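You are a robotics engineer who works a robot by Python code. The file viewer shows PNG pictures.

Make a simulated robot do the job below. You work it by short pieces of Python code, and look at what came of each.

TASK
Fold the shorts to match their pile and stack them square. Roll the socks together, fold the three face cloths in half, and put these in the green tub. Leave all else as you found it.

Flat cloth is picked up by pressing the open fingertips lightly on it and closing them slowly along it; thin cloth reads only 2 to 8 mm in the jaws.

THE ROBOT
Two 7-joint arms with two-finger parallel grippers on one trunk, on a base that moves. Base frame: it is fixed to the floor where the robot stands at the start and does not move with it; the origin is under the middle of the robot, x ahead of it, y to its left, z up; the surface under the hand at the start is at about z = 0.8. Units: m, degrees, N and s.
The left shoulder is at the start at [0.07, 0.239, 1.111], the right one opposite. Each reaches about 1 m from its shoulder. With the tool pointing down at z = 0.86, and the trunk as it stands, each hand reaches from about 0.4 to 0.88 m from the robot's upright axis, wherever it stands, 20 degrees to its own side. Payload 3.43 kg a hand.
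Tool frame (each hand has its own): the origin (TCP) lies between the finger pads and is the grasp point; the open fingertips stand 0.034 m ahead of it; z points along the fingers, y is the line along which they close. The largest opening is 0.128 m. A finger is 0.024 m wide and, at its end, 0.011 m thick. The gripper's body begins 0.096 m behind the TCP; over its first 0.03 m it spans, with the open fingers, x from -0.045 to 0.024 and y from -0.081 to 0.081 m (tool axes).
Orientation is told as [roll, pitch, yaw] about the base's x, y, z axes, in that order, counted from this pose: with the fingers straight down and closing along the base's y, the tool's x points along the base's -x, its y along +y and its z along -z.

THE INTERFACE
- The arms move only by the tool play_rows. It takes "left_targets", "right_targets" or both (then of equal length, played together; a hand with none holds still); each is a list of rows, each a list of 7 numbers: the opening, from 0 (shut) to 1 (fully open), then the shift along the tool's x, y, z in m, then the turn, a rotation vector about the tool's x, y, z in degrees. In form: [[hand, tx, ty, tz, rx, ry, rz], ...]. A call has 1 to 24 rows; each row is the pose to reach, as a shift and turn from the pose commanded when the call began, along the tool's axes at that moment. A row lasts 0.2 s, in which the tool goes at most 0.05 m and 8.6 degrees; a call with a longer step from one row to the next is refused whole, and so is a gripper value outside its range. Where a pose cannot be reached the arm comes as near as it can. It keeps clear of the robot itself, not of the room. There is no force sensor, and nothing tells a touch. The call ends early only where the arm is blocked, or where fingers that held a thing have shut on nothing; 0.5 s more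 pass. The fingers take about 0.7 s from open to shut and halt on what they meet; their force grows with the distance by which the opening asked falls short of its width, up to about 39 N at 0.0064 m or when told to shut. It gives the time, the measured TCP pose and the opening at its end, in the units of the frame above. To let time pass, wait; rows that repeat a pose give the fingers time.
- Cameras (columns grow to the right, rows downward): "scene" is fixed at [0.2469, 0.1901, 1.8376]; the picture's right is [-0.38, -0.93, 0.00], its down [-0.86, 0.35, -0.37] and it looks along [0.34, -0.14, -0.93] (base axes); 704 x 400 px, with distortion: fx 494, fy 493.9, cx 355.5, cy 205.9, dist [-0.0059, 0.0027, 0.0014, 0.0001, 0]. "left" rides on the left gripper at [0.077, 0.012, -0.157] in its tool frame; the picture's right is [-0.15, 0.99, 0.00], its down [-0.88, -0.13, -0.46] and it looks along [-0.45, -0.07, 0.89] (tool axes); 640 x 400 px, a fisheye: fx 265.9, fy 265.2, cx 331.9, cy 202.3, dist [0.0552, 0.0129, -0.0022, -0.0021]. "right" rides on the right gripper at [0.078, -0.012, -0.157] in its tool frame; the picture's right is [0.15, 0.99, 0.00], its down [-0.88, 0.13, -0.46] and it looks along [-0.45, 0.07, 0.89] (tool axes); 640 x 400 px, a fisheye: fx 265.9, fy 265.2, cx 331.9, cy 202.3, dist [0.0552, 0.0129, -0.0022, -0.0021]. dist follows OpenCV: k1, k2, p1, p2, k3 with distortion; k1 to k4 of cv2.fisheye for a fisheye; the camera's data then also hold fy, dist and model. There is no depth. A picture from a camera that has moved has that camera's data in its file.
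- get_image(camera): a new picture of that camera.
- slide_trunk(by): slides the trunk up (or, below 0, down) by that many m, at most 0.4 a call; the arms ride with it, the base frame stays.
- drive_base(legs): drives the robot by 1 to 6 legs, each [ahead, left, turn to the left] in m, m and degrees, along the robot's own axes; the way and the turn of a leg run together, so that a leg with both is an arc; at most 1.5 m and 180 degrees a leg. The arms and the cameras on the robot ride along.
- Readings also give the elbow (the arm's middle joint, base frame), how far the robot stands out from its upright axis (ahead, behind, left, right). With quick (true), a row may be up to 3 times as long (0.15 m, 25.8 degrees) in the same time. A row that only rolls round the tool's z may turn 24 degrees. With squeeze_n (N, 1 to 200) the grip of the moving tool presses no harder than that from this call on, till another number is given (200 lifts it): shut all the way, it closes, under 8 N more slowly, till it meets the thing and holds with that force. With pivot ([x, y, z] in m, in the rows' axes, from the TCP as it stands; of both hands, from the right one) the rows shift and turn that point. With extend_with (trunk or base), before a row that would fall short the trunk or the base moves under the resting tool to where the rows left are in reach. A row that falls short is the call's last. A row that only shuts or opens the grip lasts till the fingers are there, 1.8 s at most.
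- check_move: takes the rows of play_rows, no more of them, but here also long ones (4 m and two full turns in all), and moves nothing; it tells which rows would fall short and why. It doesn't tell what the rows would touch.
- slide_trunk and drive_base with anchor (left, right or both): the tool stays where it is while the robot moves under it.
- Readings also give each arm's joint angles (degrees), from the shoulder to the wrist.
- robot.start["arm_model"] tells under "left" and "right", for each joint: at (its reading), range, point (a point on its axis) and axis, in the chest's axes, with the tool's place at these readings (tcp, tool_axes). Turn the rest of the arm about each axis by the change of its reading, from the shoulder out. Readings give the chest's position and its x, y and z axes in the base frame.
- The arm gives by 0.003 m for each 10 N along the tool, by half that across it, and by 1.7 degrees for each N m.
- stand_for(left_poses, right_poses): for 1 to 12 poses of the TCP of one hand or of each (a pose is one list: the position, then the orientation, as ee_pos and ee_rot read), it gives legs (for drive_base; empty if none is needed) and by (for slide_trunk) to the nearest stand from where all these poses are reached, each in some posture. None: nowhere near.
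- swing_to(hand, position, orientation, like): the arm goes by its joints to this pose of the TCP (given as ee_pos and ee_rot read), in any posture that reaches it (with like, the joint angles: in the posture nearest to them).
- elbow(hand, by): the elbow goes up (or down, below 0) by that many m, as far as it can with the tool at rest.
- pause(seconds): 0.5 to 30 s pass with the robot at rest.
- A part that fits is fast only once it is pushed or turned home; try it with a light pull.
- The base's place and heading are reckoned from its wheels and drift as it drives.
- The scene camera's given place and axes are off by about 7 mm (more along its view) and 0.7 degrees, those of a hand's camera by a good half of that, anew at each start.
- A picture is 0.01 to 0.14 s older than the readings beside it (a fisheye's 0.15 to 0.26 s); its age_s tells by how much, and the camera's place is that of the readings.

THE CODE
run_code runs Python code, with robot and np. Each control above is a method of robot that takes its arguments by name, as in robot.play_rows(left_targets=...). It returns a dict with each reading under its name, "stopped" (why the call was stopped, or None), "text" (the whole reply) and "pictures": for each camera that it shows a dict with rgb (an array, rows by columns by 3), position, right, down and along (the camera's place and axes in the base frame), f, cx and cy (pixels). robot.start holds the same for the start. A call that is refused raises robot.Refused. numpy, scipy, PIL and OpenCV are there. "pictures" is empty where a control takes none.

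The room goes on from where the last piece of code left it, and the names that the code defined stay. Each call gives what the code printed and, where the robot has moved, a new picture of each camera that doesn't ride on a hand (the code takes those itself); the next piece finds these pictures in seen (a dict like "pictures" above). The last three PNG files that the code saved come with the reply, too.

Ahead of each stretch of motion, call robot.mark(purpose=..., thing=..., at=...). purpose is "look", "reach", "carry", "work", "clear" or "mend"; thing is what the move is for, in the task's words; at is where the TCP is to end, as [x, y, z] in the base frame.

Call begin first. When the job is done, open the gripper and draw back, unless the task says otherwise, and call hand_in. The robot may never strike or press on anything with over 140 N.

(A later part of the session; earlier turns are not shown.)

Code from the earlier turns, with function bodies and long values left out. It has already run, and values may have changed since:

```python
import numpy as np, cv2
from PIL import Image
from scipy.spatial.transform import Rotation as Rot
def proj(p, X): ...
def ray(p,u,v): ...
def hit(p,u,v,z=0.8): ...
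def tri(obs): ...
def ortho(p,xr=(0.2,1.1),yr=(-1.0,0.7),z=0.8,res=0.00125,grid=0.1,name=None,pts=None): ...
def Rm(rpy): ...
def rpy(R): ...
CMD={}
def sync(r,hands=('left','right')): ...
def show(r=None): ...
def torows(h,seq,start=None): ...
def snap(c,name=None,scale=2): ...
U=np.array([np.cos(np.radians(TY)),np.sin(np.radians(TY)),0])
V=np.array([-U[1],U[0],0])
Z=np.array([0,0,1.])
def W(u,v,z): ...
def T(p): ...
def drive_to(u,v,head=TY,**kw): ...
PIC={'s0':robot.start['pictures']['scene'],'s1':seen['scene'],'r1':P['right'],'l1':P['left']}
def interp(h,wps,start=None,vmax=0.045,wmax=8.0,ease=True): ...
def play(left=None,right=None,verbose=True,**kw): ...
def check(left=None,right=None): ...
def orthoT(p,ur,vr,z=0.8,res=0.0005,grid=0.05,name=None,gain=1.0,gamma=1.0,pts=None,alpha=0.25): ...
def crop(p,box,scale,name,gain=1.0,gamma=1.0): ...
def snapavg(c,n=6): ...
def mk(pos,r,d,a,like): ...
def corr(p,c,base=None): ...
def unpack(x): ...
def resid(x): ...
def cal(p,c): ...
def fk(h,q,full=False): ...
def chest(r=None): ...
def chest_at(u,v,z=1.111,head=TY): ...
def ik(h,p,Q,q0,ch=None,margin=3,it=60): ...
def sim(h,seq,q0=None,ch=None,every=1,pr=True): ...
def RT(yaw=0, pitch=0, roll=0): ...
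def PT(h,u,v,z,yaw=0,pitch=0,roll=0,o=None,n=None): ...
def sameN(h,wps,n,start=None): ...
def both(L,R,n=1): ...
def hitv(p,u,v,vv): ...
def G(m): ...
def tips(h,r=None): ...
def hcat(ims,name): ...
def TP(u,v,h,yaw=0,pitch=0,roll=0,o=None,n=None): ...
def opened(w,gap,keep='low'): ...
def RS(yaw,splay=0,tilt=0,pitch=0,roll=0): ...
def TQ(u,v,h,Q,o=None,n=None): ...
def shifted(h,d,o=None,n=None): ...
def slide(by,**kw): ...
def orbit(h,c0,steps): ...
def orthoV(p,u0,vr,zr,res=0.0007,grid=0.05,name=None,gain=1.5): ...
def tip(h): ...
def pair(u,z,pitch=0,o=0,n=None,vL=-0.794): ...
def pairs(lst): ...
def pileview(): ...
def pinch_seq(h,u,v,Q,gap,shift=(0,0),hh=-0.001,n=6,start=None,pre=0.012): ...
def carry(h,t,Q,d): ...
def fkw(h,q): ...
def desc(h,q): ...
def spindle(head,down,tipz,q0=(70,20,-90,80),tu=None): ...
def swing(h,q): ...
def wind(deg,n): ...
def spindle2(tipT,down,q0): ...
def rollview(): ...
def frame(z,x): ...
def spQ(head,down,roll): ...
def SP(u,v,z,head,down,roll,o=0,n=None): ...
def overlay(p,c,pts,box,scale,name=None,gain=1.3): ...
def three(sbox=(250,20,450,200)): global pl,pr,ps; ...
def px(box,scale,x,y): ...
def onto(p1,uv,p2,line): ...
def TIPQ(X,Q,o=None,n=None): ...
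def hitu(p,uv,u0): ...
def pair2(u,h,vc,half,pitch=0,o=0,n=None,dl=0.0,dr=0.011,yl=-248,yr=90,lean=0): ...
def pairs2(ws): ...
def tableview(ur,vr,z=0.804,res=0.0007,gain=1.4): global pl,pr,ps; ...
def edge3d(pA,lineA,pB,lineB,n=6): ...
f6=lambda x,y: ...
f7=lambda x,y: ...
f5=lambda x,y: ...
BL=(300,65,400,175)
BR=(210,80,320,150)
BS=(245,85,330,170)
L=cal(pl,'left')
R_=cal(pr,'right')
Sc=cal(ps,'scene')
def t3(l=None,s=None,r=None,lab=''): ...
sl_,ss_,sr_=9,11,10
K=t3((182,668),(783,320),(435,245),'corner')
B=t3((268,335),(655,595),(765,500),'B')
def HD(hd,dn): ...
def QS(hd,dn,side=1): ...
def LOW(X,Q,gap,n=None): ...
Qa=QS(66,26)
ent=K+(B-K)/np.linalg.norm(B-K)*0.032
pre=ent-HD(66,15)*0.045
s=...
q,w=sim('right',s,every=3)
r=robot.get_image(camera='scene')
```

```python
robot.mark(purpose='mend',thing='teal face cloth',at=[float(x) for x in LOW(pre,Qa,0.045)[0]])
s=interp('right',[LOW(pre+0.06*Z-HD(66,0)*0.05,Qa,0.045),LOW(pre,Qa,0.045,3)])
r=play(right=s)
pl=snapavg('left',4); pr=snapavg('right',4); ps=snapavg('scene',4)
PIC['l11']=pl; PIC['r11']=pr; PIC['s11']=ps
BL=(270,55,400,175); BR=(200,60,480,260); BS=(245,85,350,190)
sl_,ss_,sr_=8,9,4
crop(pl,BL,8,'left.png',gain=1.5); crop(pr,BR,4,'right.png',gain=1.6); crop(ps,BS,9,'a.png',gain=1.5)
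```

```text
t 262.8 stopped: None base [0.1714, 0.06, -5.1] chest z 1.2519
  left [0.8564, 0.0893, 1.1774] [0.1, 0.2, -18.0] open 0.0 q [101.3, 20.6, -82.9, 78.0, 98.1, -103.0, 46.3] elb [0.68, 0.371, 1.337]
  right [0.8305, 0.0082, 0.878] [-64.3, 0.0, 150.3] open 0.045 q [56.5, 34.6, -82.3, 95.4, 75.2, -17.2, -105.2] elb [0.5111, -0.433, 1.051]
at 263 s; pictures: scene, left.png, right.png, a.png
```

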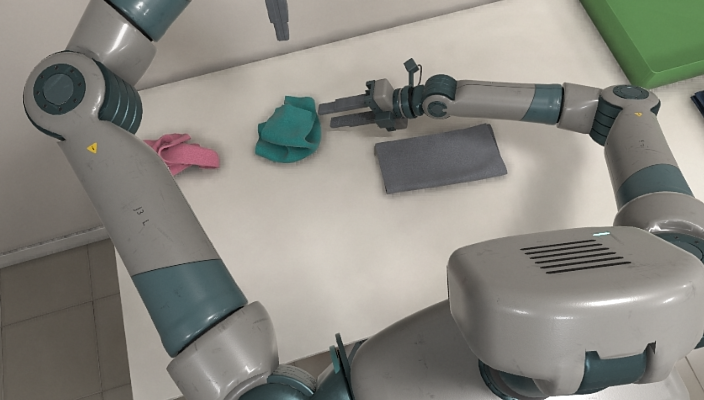

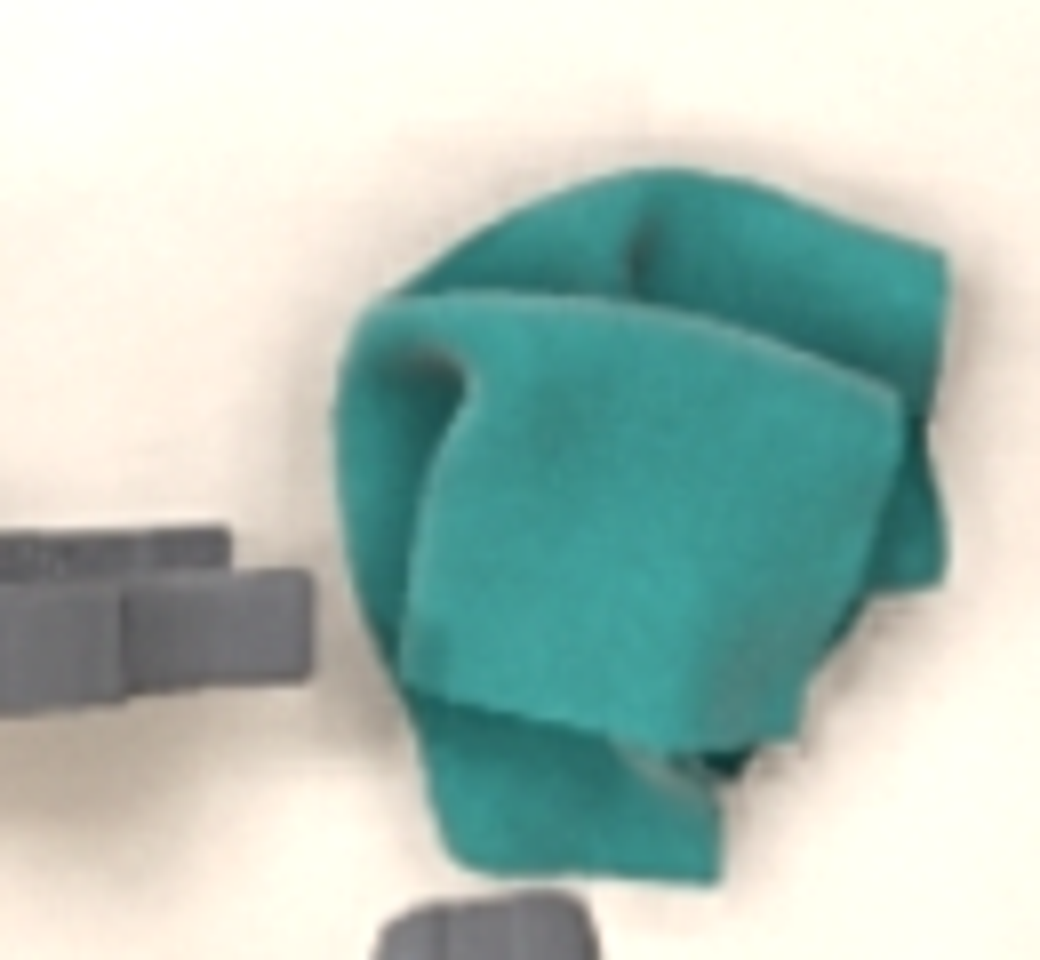

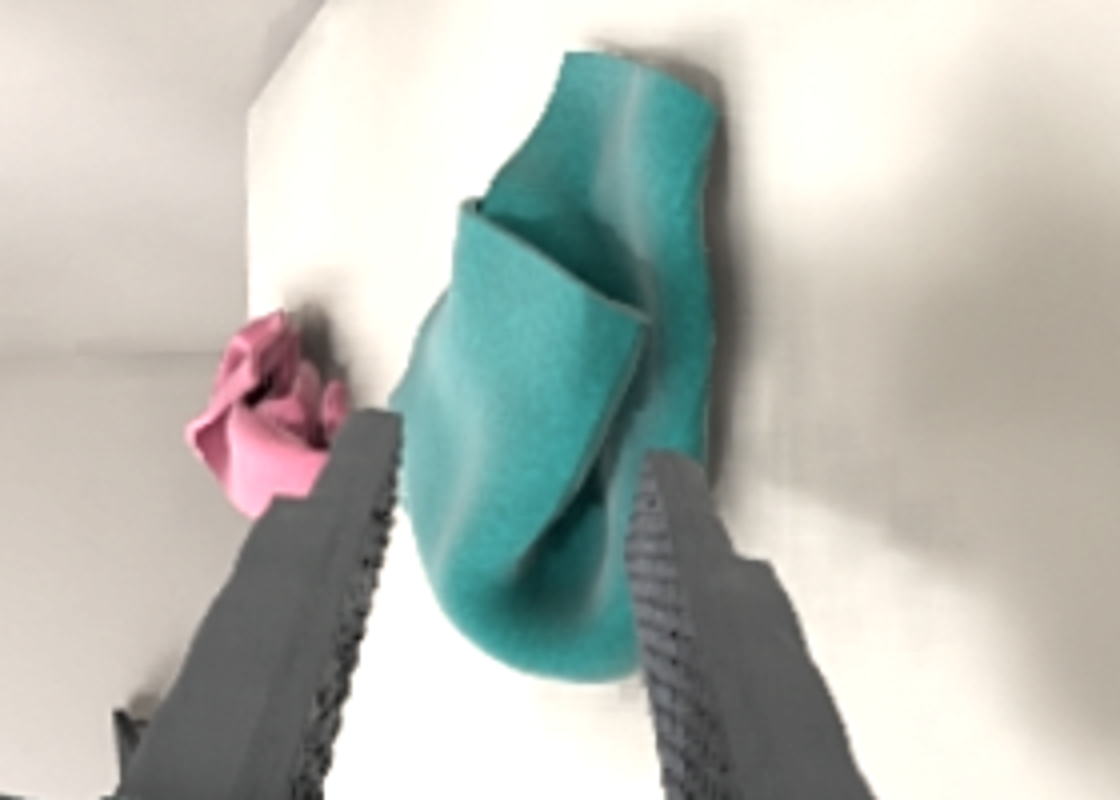

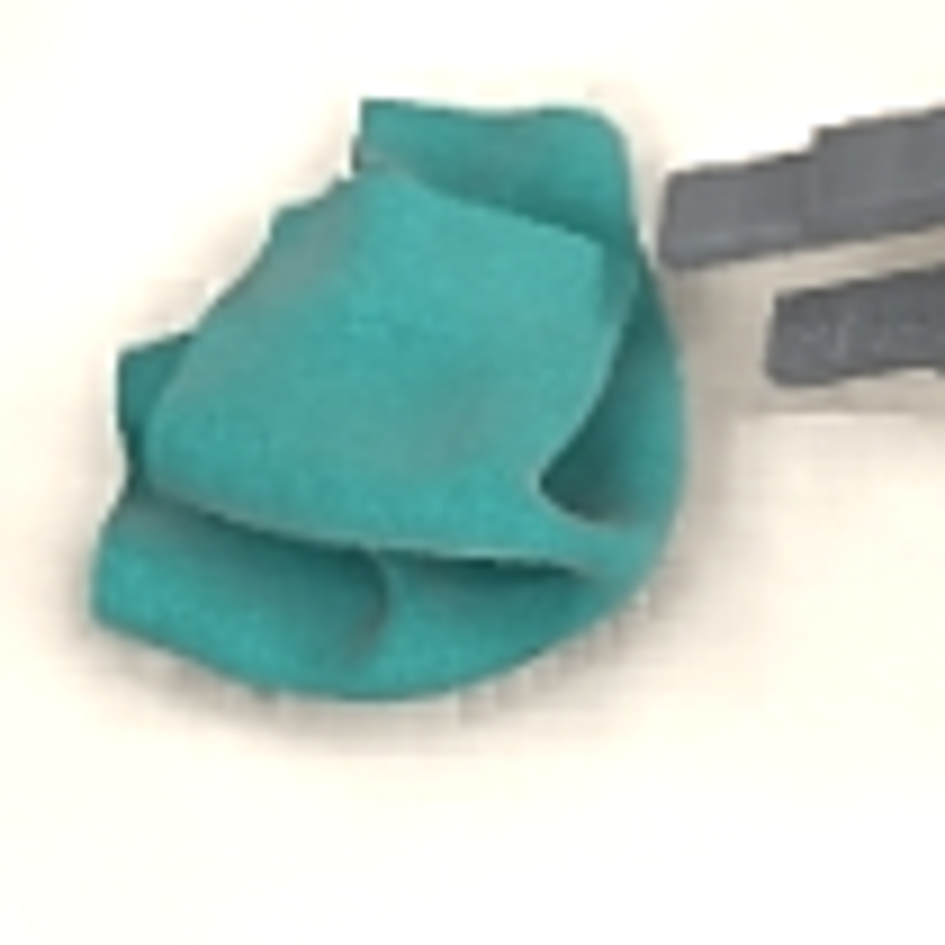

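```python
L=cal(pl,'left');R_=cal(pr,'right');Sc=cal(ps,'scene')
K=t3((402,685),(640,255),(650,320),'corner')
Klr=t3((402,685),None,(650,320),'corner l+r')
Ksr=t3(None,(640,255),(650,320),'corner s+r')
B=t3((470,390),(538,485),(510,570),'B')
E=t3((450,860),(615,120),(716,108),'E')
D=t3((720,885),(362,100),(567,52),'D')
# edge curve: match left and right rays
def curve(pa,Ba,sa,ptsa,pb,Bb,sb,ptsb):
    pb_=np.array(ptsb,float); t=np.linspace(0,len(pb_)-1,200); fine=np.stack([np.interp(t,np.arange(len(pb_)),pb_[:,i]) for i in(0,1)],1)
    out=[]
    for a in ptsa:
        best=min(((tri([(pa,*px(Ba,sa,*a)),(pb,*px(Bb,sb,*b))])) for b in fine),key=lambda z:z[1][0]); out.append(best[0]); print(a,T(best[0]).round(4),round(best[1][0],4))
    return out
ed=curve(L,BL,8,[(404,640),(410,580),(418,520),(435,460)],R_,BR,4,[(650,320),(630,380),(605,435),(580,478),(550,520),(510,570)])
ou=curve(L,BL,8,[(430,780),(405,700),(372,630),(348,560),(338,480)],R_,BR,4,[(716,108),(704,200),(708,280),(713,350),(706,440),(690,520),(650,640)])
```

```text
corner [0.8754 0.1241 0.8258] [0.0033 0.0024 0.002 ]
corner l+r [0.8752 0.1219 0.8272] [0.0021 0.0021]
corner s+r [0.8747 0.1263 0.8246] [0.001 0.001]
B [0.8142 0.1682 0.8382] [0.0036 0.0051 0.0037]
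E [0.9261 0.117  0.8109] [0.0046 0.0039 0.0043]
D [0.9594 0.1805 0.8094] [0.0046 0.0047 0.001 ]
(404, 640) [0.8672 0.1265 0.8268] 0.0001
(410, 580) [0.8536 0.1339 0.8295] 0.0
(418, 520) [0.84   0.1418 0.8343] 0.0
(435, 460) [0.8276 0.1514 0.8401] 0.0
(430, 780) [0.9064 0.1167 0.8128] 0.0001
(405, 700) [0.8842 0.119  0.8129] 0.0001
(372, 630) [0.8644 0.1183 0.8133] 0.0
(348, 560) [0.8455 0.12   0.8151] 0.0
(338, 480) [0.8258 0.1258 0.8173] 0.0001
at 263 s; pictures: none, as the robot has not moved
```

```python
Qb=QS(64,26); Qb=Rot.from_rotvec(Qb[:,2]*np.radians(12)).as_matrix()@Qb
print('tool x',T(Qb[:,0]).round(2))   # x points to the corner's side and should dip
hv=HD(62,0); tc=np.sin(np.radians(62))*U-np.cos(np.radians(62))*V
e0=W(0.840,0.142,0)
path=[e0-0.02*hv+0.833*Z,e0+0.8278*Z,e0+0.014*hv+0.003*tc+0.8255*Z,e0+0.030*hv+0.011*tc+0.8245*Z]
y=Qb[:,1]*np.sign(Qb[2,1])
pts=[p+Qb[:,0]*x-y*d for p in path[1:2] for x in(-0.009,0.009) for d in(0,0.011)]+tips('right')
overlay(pr,'right',pts,(290,120,400,230),9,'right.png',gain=1.8)
overlay(pl,'left',[p+Qb[:,0]*x for p in path for x in(-0.009,0.009)]+tips('right'),BL,8,'left.png',gain=1.5)
```

```text
tool x [ 0.84 -0.51 -0.19]
at 263 s; pictures: right.png, left.png
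```

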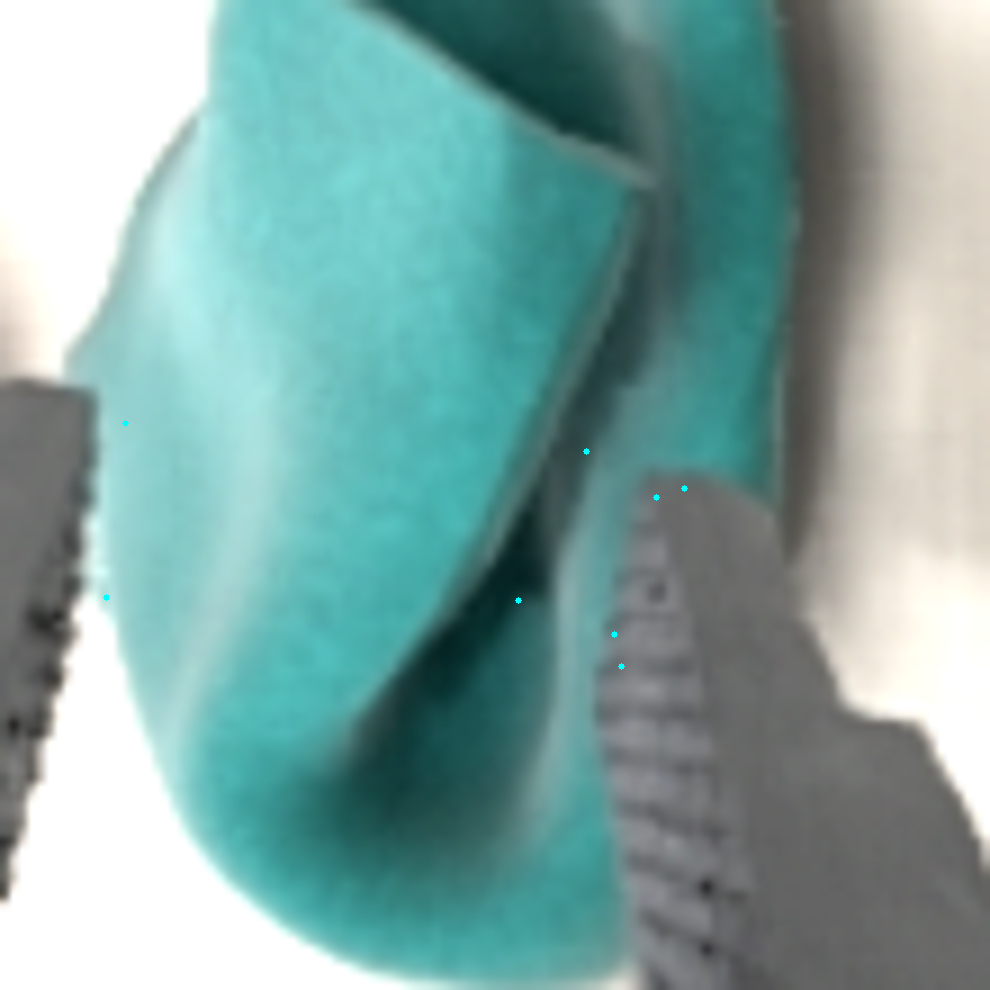

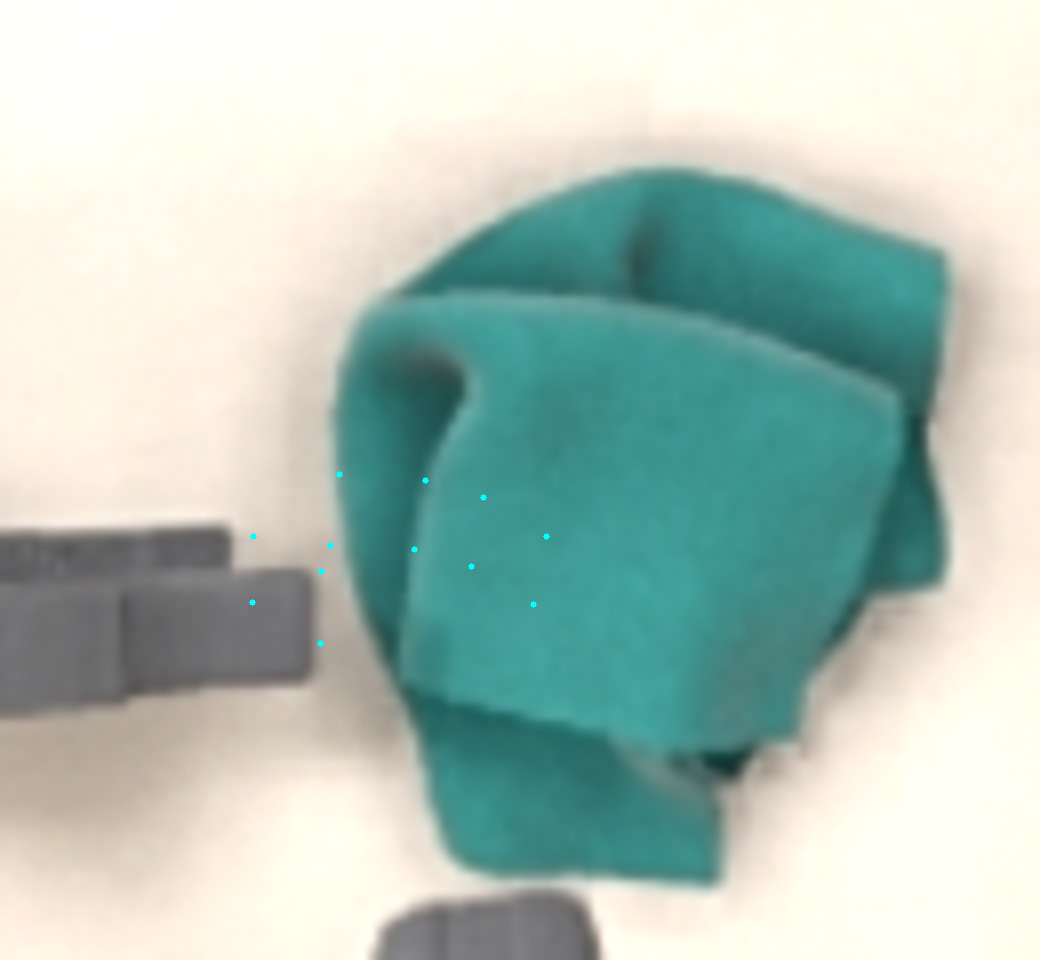

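```python
path=[e0-0.02*hv+0.8325*Z,e0+0.8262*Z,e0+0.014*hv+0.002*tc+0.8245*Z,e0+0.033*hv+0.009*tc+0.8245*Z]
robot.mark(purpose='mend',thing='teal face cloth',at=[float(x) for x in LOW(path[-1],Qb,0.045)[0]])
s=interp('right',[LOW(path[0],Qb,0.045,2),LOW(path[1],Qb,0.045,2),LOW(path[2],Qb,0.045,2),LOW(path[3],Qb,0.045,2)])
r=play(right=s)
pl=snapavg('left',3); pr=snapavg('right',3); ps=snapavg('scene',3)
crop(pl,BL,8,'left.png',gain=1.5); crop(pr,BR,4,'right.png',gain=1.6); crop(ps,BS,9,'a.png',gain=1.5)
```

```text
t 265.2 stopped: None base [0.1714, 0.06, -5.1] chest z 1.2519
  left [0.8562, 0.0894, 1.1775] [0.1, 0.2, -18.0] open 0.0 q [101.3, 20.6, -82.9, 78.0, 98.1, -103.0, 46.4] elb [0.68, 0.371, 1.337]
  right [0.8705, 0.0675, 0.8591] [-63.5, -10.8, 143.3] open 0.045 q [54.4, 24.3, -78.5, 85.1, 70.6, -19.6, -91.9] elb [0.538, -0.366, 1.022]
at 265 s; pictures: scene, left.png, right.png, a.png
```

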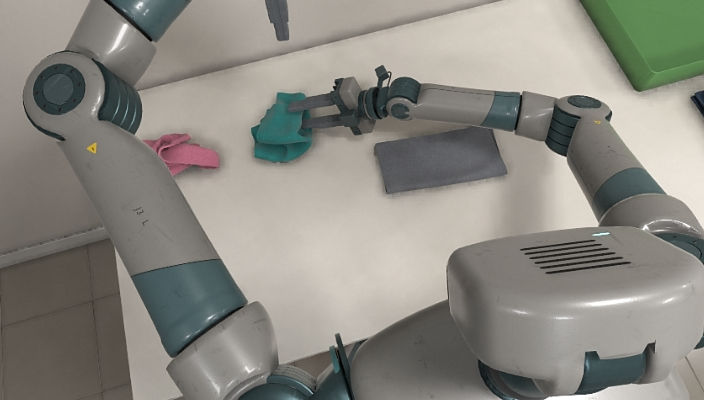

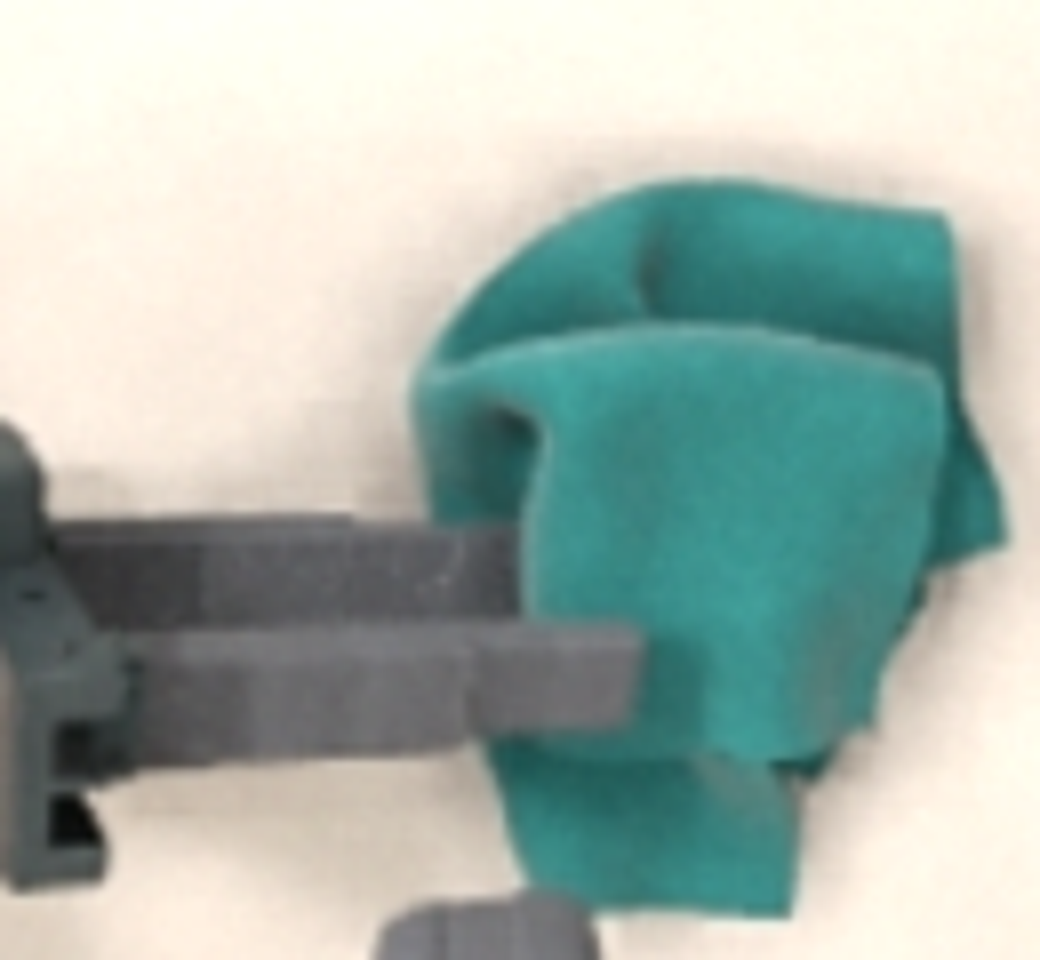

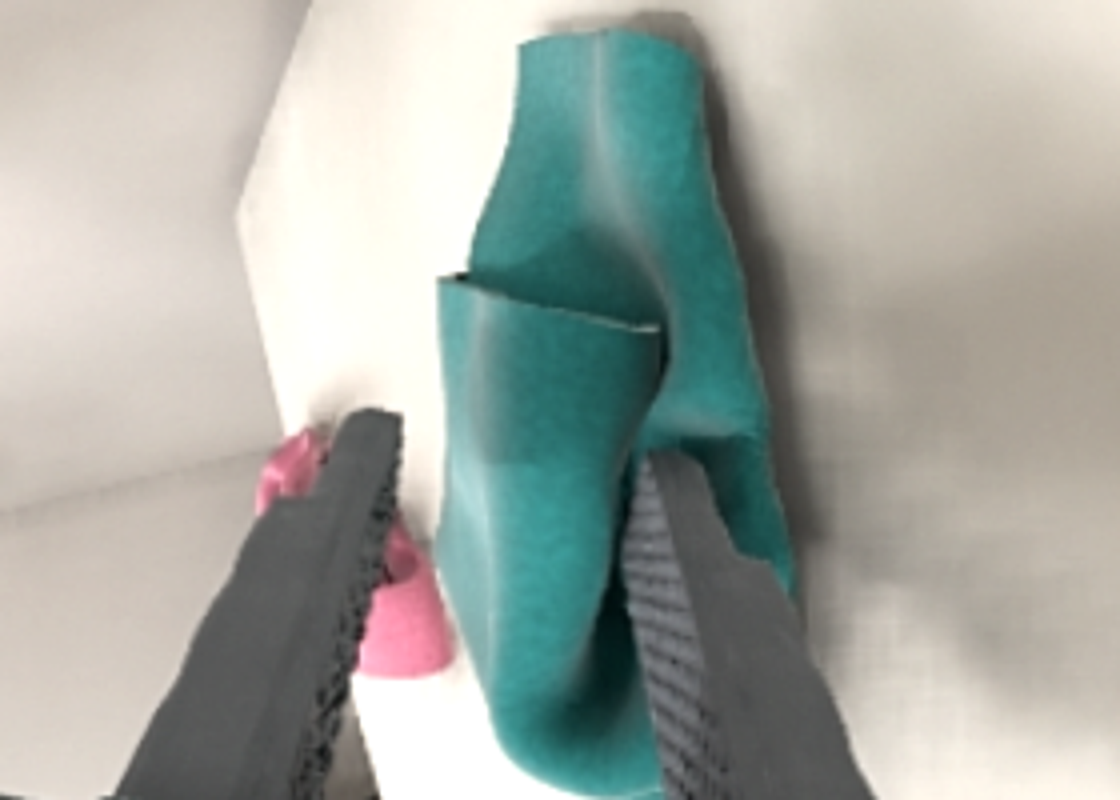

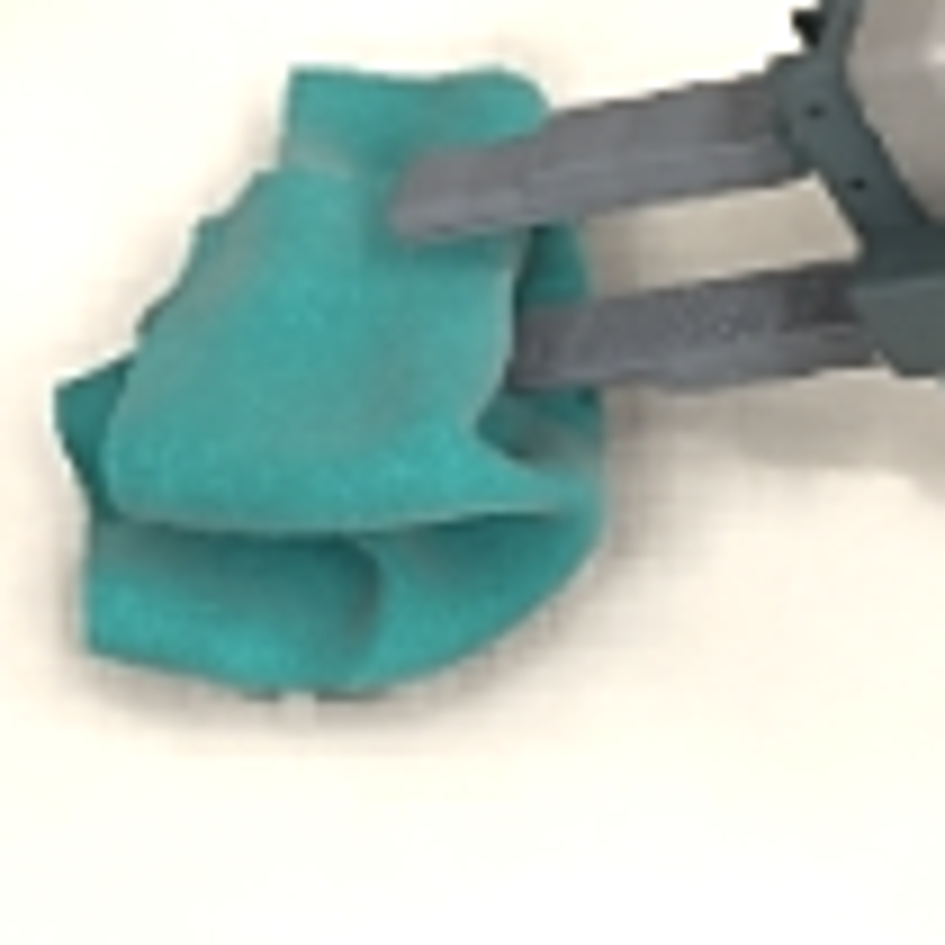

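```python
pl=snapavg('left',6); pr=snapavg('right',6); ps=snapavg('scene',6)
L=cal(pl,'left');R_=cal(pr,'right');Sc=cal(ps,'scene')
print([T(t).round(4) for t in tips('right')])
a=overlay(pr,'right',tips('right'),(320,125,400,235),9,None,gain=2.3)
b=overlay(ps,'scene',tips('right'),(285,100,325,145),20,None,gain=1.8)
hcat([a,b],'a.png')
overlay(pl,'left',tips('right'),(315,100,365,160),16,'left.png',gain=1.8)
```

```text
[array([0.876 , 0.1842, 0.8655]), array([0.8894, 0.176 , 0.8625]), array([0.8591, 0.1711, 0.8259]), array([0.8725, 0.1629, 0.8229])]
at 265 s; pictures: a.png, left.png
```

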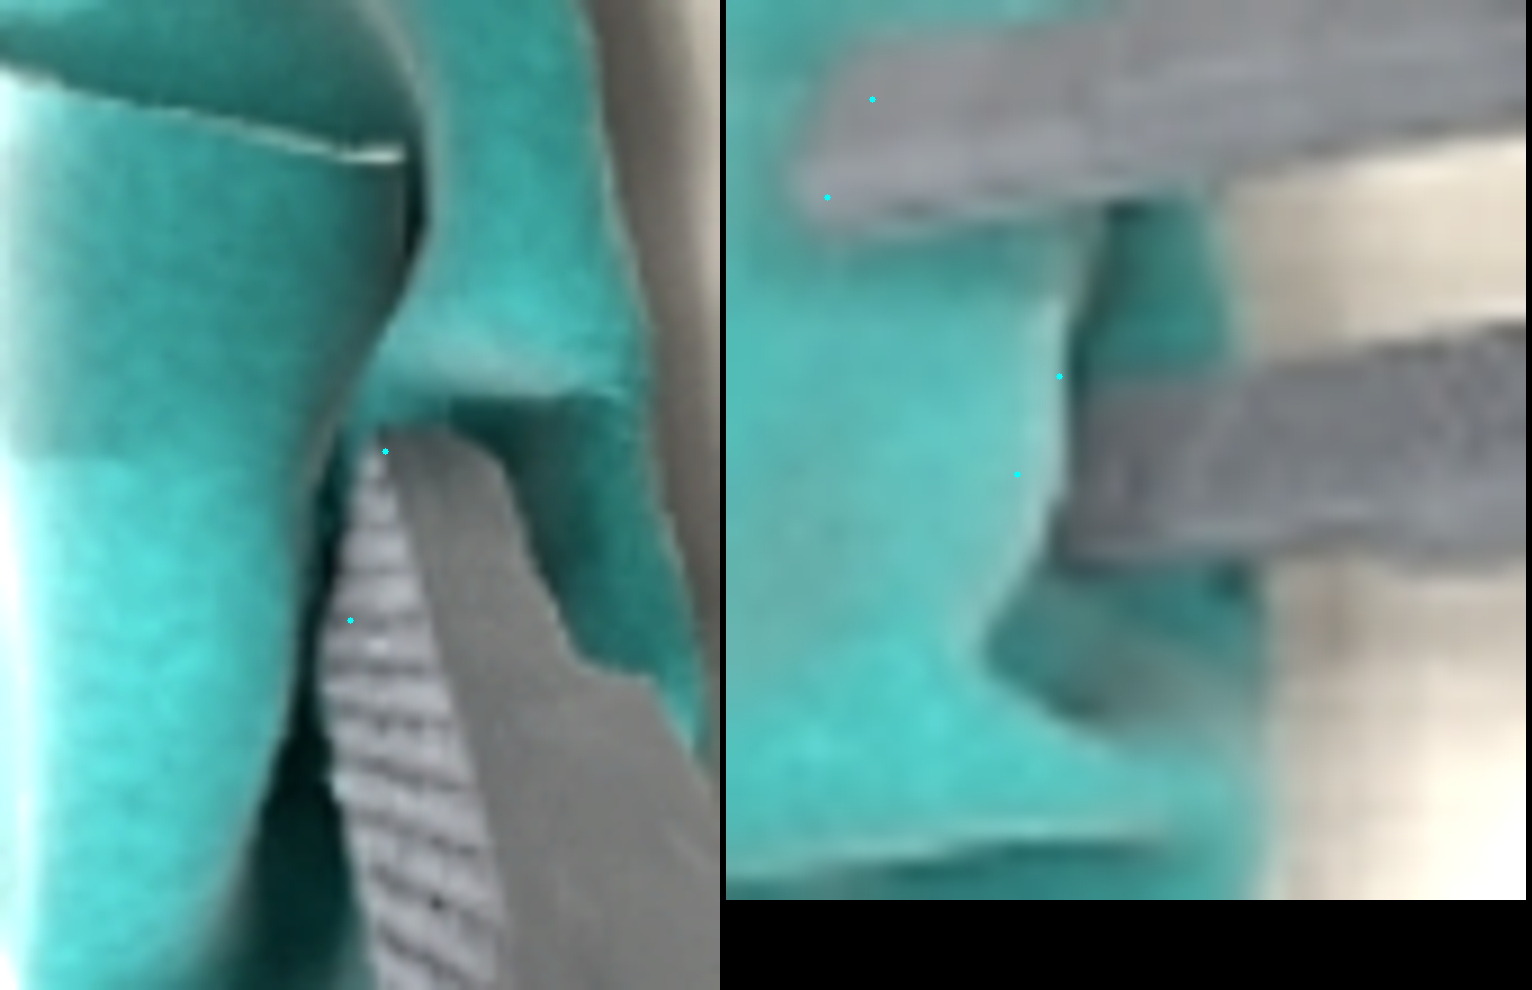

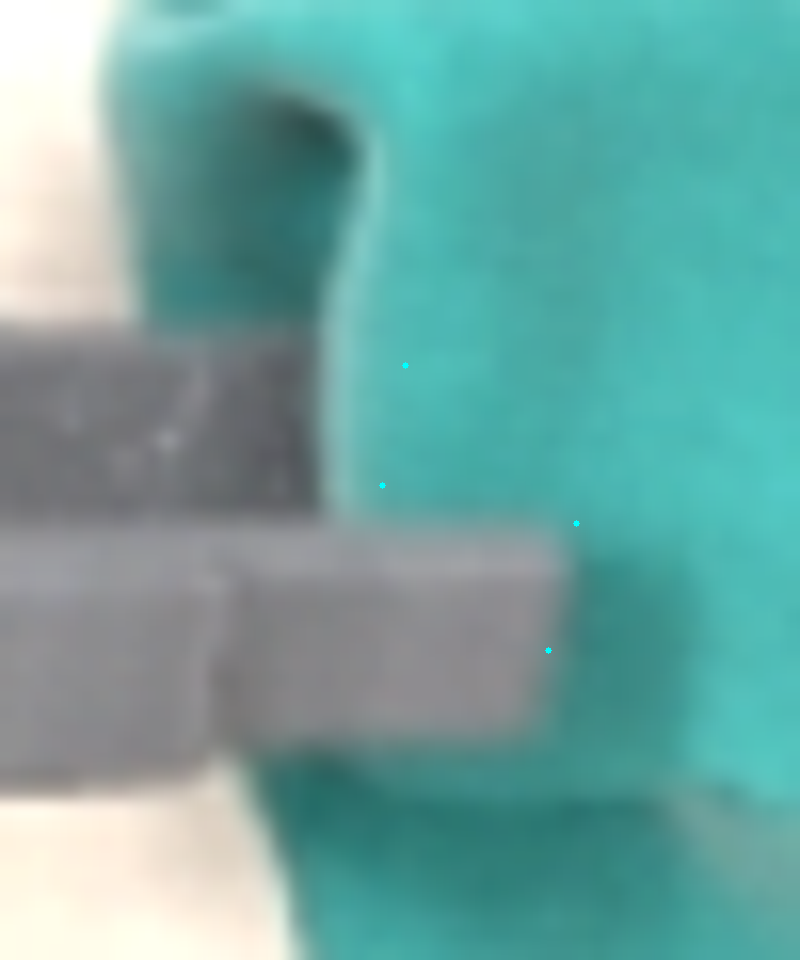

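```python
Qc=QS(64,17); Qc=Rot.from_rotvec(Qc[:,2]*np.radians(10)).as_matrix()@Qc
p0=path[-1]
pp=[p0+0.003*hv+0.0075*Z,p0+0.012*hv+0.0105*Z,p0+0.026*hv+0.002*tc+0.012*Z]
robot.mark(purpose='mend',thing='teal face cloth',at=[float(x) for x in LOW(pp[-1],Qc,0.045)[0]])
Qm=Qb@Rot.from_rotvec(Rot.from_matrix(Qb.T@Qc).as_rotvec()*0.6).as_matrix()
s=interp('right',[LOW(pp[0],Qm,0.045,2),LOW(pp[1],Qc,0.045,2),LOW(pp[2],Qc,0.045,2)])
r=play(right=s)
pl=snapavg('left',4); pr=snapavg('right',4); ps=snapavg('scene',4)
overlay(pl,'left',tips('right'),BL,8,'left.png',gain=1.5); crop(pr,BR,4,'right.png',gain=1.9); overlay(ps,'scene',tips('right'),BS,9,'a.png',gain=1.5)
```

```text
t 266.8 stopped: None base [0.1714, 0.06, -5.1] chest z 1.252
  left [0.8564, 0.0897, 1.1773] [0.1, 0.2, -18.0] open 0.0 q [101.3, 20.6, -82.9, 78.0, 98.1, -103.0, 46.4] elb [0.68, 0.371, 1.337]
  right [0.8828, 0.0842, 0.8672] [-72.7, -9.7, 145.5] open 0.045 q [51.2, 22.0, -75.9, 80.7, 91.7, -11.7, -118.3] elb [0.531, -0.349, 1.002]
at 267 s; pictures: scene, left.png, right.png, a.png
```

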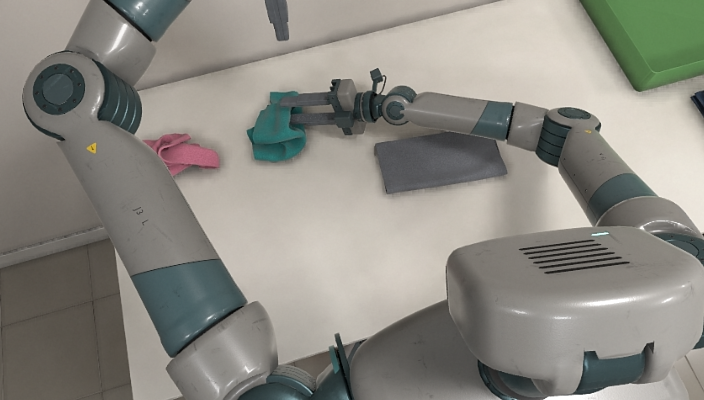

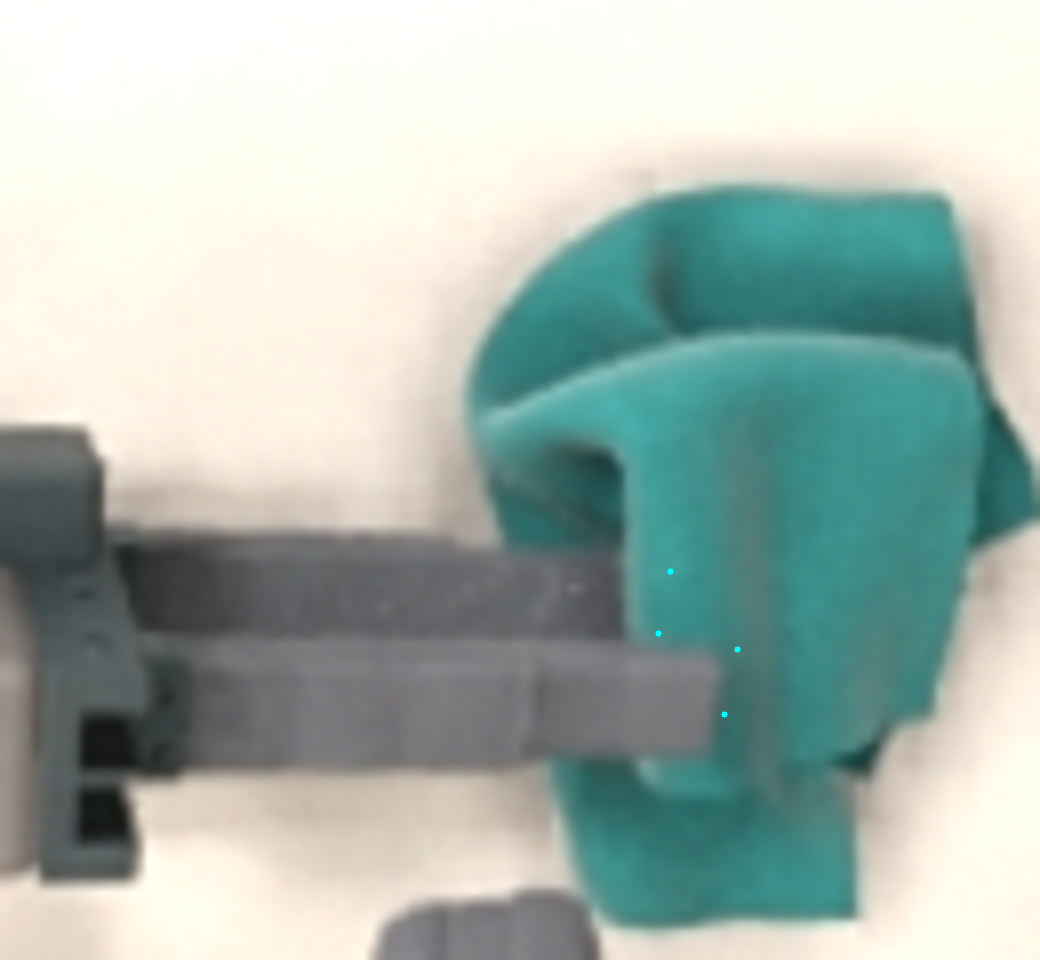

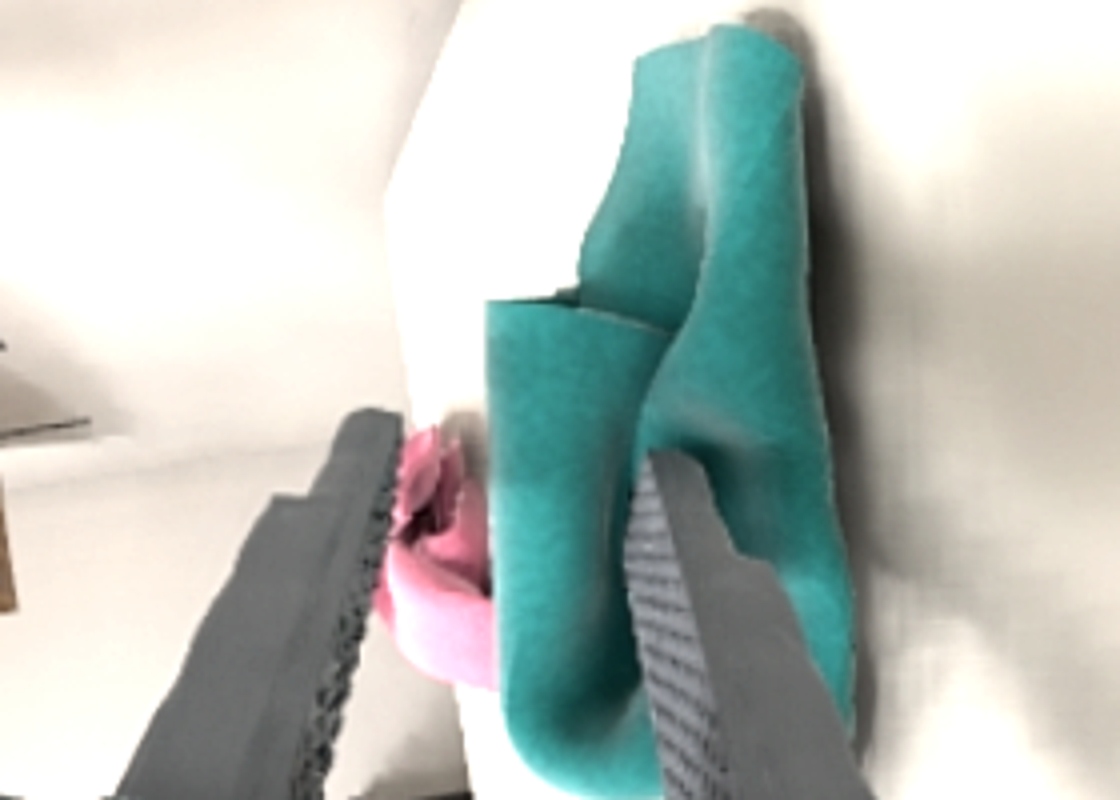

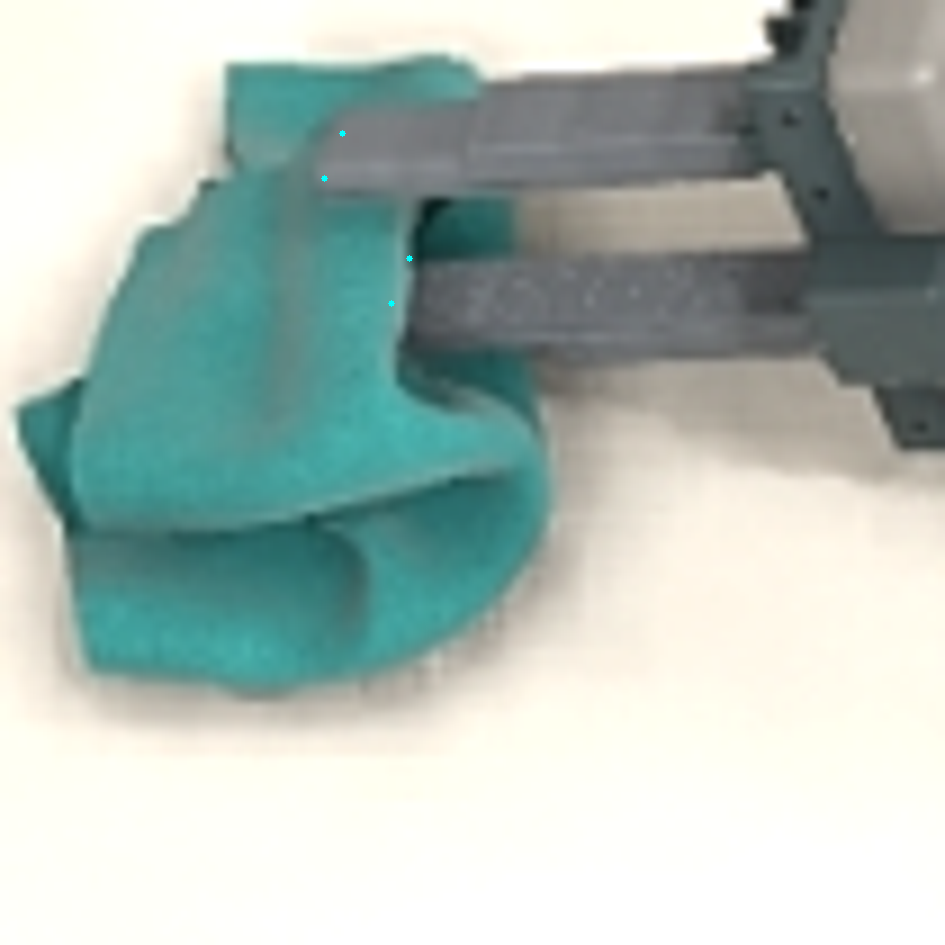

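```python
Qd=QS(62,72); p1=pp[-1]
p2=p1+0.011*tc+0.001*hv-0.001*Z
def slerp(A,B,s): return A@Rot.from_rotvec(Rot.from_matrix(A.T@B).as_rotvec()*s).as_matrix()
def LOWs(X,Q,gap,n=None):
    # the same finger as before stays at X (tool +y finger)
    return (X-Q[:,1]*gap/2-0.034*Q[:,2],Q,G(gap),n)
print(np.round(LOWs(p1,Qc,0.045)[0]-CMD['right'][0],4))
Rw=[LOWs(p1,Qc,0.045,2)]+[LOWs(p1+(p2-p1)*s_,slerp(Qc,Qd,s_),0.045,1) for s_ in np.linspace(0,1,12)[1:]]
sr=interp('right',Rw)
sl=sameN('left',[TP(0.82,0.30,0.33,-45,0,-20,G(0.02)),TP(0.80,0.42,0.23,-90,0,-50,G(0.045))],len(sr))
sim('left',sl,every=4); sim('right',sr,every=4)
c=check(left=sl,right=sr)
if 'every row' in c['text']:
    robot.mark(purpose='mend',thing='teal face cloth',at=[float(x) for x in sr[-1][0]])
    r=play(left=sl,right=sr)
    pl=snapavg('left',4); pr=snapavg('right',4); ps=snapavg('scene',4)
    crop(pl,(220,100,440,280),5,'left.png',gain=1.5); crop(pr,BR,4,'right.png',gain=1.7); overlay(ps,'scene',tips('right'),(235,75,340,180),9,'a.png',gain=1.5)
```

```text
[0. 0. 0.]
left 0 [0.84  0.192 1.175] [110.  26. -98.  82. 108. -90.  37.] err 0.0 0.0 elb [0.62 0.47 1.38]
left 4 [0.822 0.301 1.165] [105.  44. -93.  88. 113. -85.   2.] err 0.0 0.0 elb [0.56 0.59 1.34]
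left 8 [0.811 0.375 1.112] [ 88.  58. -78.  89. 116. -79. -34.] err 0.0 0.0 elb [0.5  0.65 1.25]
left 12 [0.8   0.446 1.054] [ 64.  60. -55.  77. 123. -86. -76.] err 0.0 0.0 elb [0.47 0.67 1.17]
right 0 [0.87  0.164 0.868] [  49.   21.  -72.   80.   92.  -15. -121.] err 0.0 0.0 elb [ 0.56 -0.29  0.99]
right 4 [0.876 0.171 0.873] [ 58.  19. -78.  81.  70. -29. -94.] err 0.0 0.0 elb [ 0.59 -0.28  1.04]
right 8 [0.884 0.182 0.876] [ 67.  12. -80.  74.  70. -50. -90.] err 0.0 0.0 elb [ 0.63 -0.23  1.09]
right 12 [0.893 0.194 0.875] [ 74.  -0. -84.  57.  75. -68. -95.] err 0.0 0.0 elb [ 0.65 -0.13  1.13]
every row is in reach
t 270.7 stopped: None base [0.1714, 0.06, -5.1] chest z 1.2519
  left [0.8378, 0.3734, 1.0531] [0.0, -50.1, -95.0] open 0.0454 q [65.7, 60.7, -57.9, 77.7, 124.7, -84.8, -75.8] elb [0.52, 0.626, 1.172]
  right [0.9092, 0.1126, 0.8744] [-18.1, -0.1, 146.3] open 0.045 q [77.2, 0.4, -91.8, 58.4, 80.9, -63.5, -93.2] elb [0.64, -0.198, 1.156]
at 271 s; pictures: scene, left.png, right.png, a.png
```

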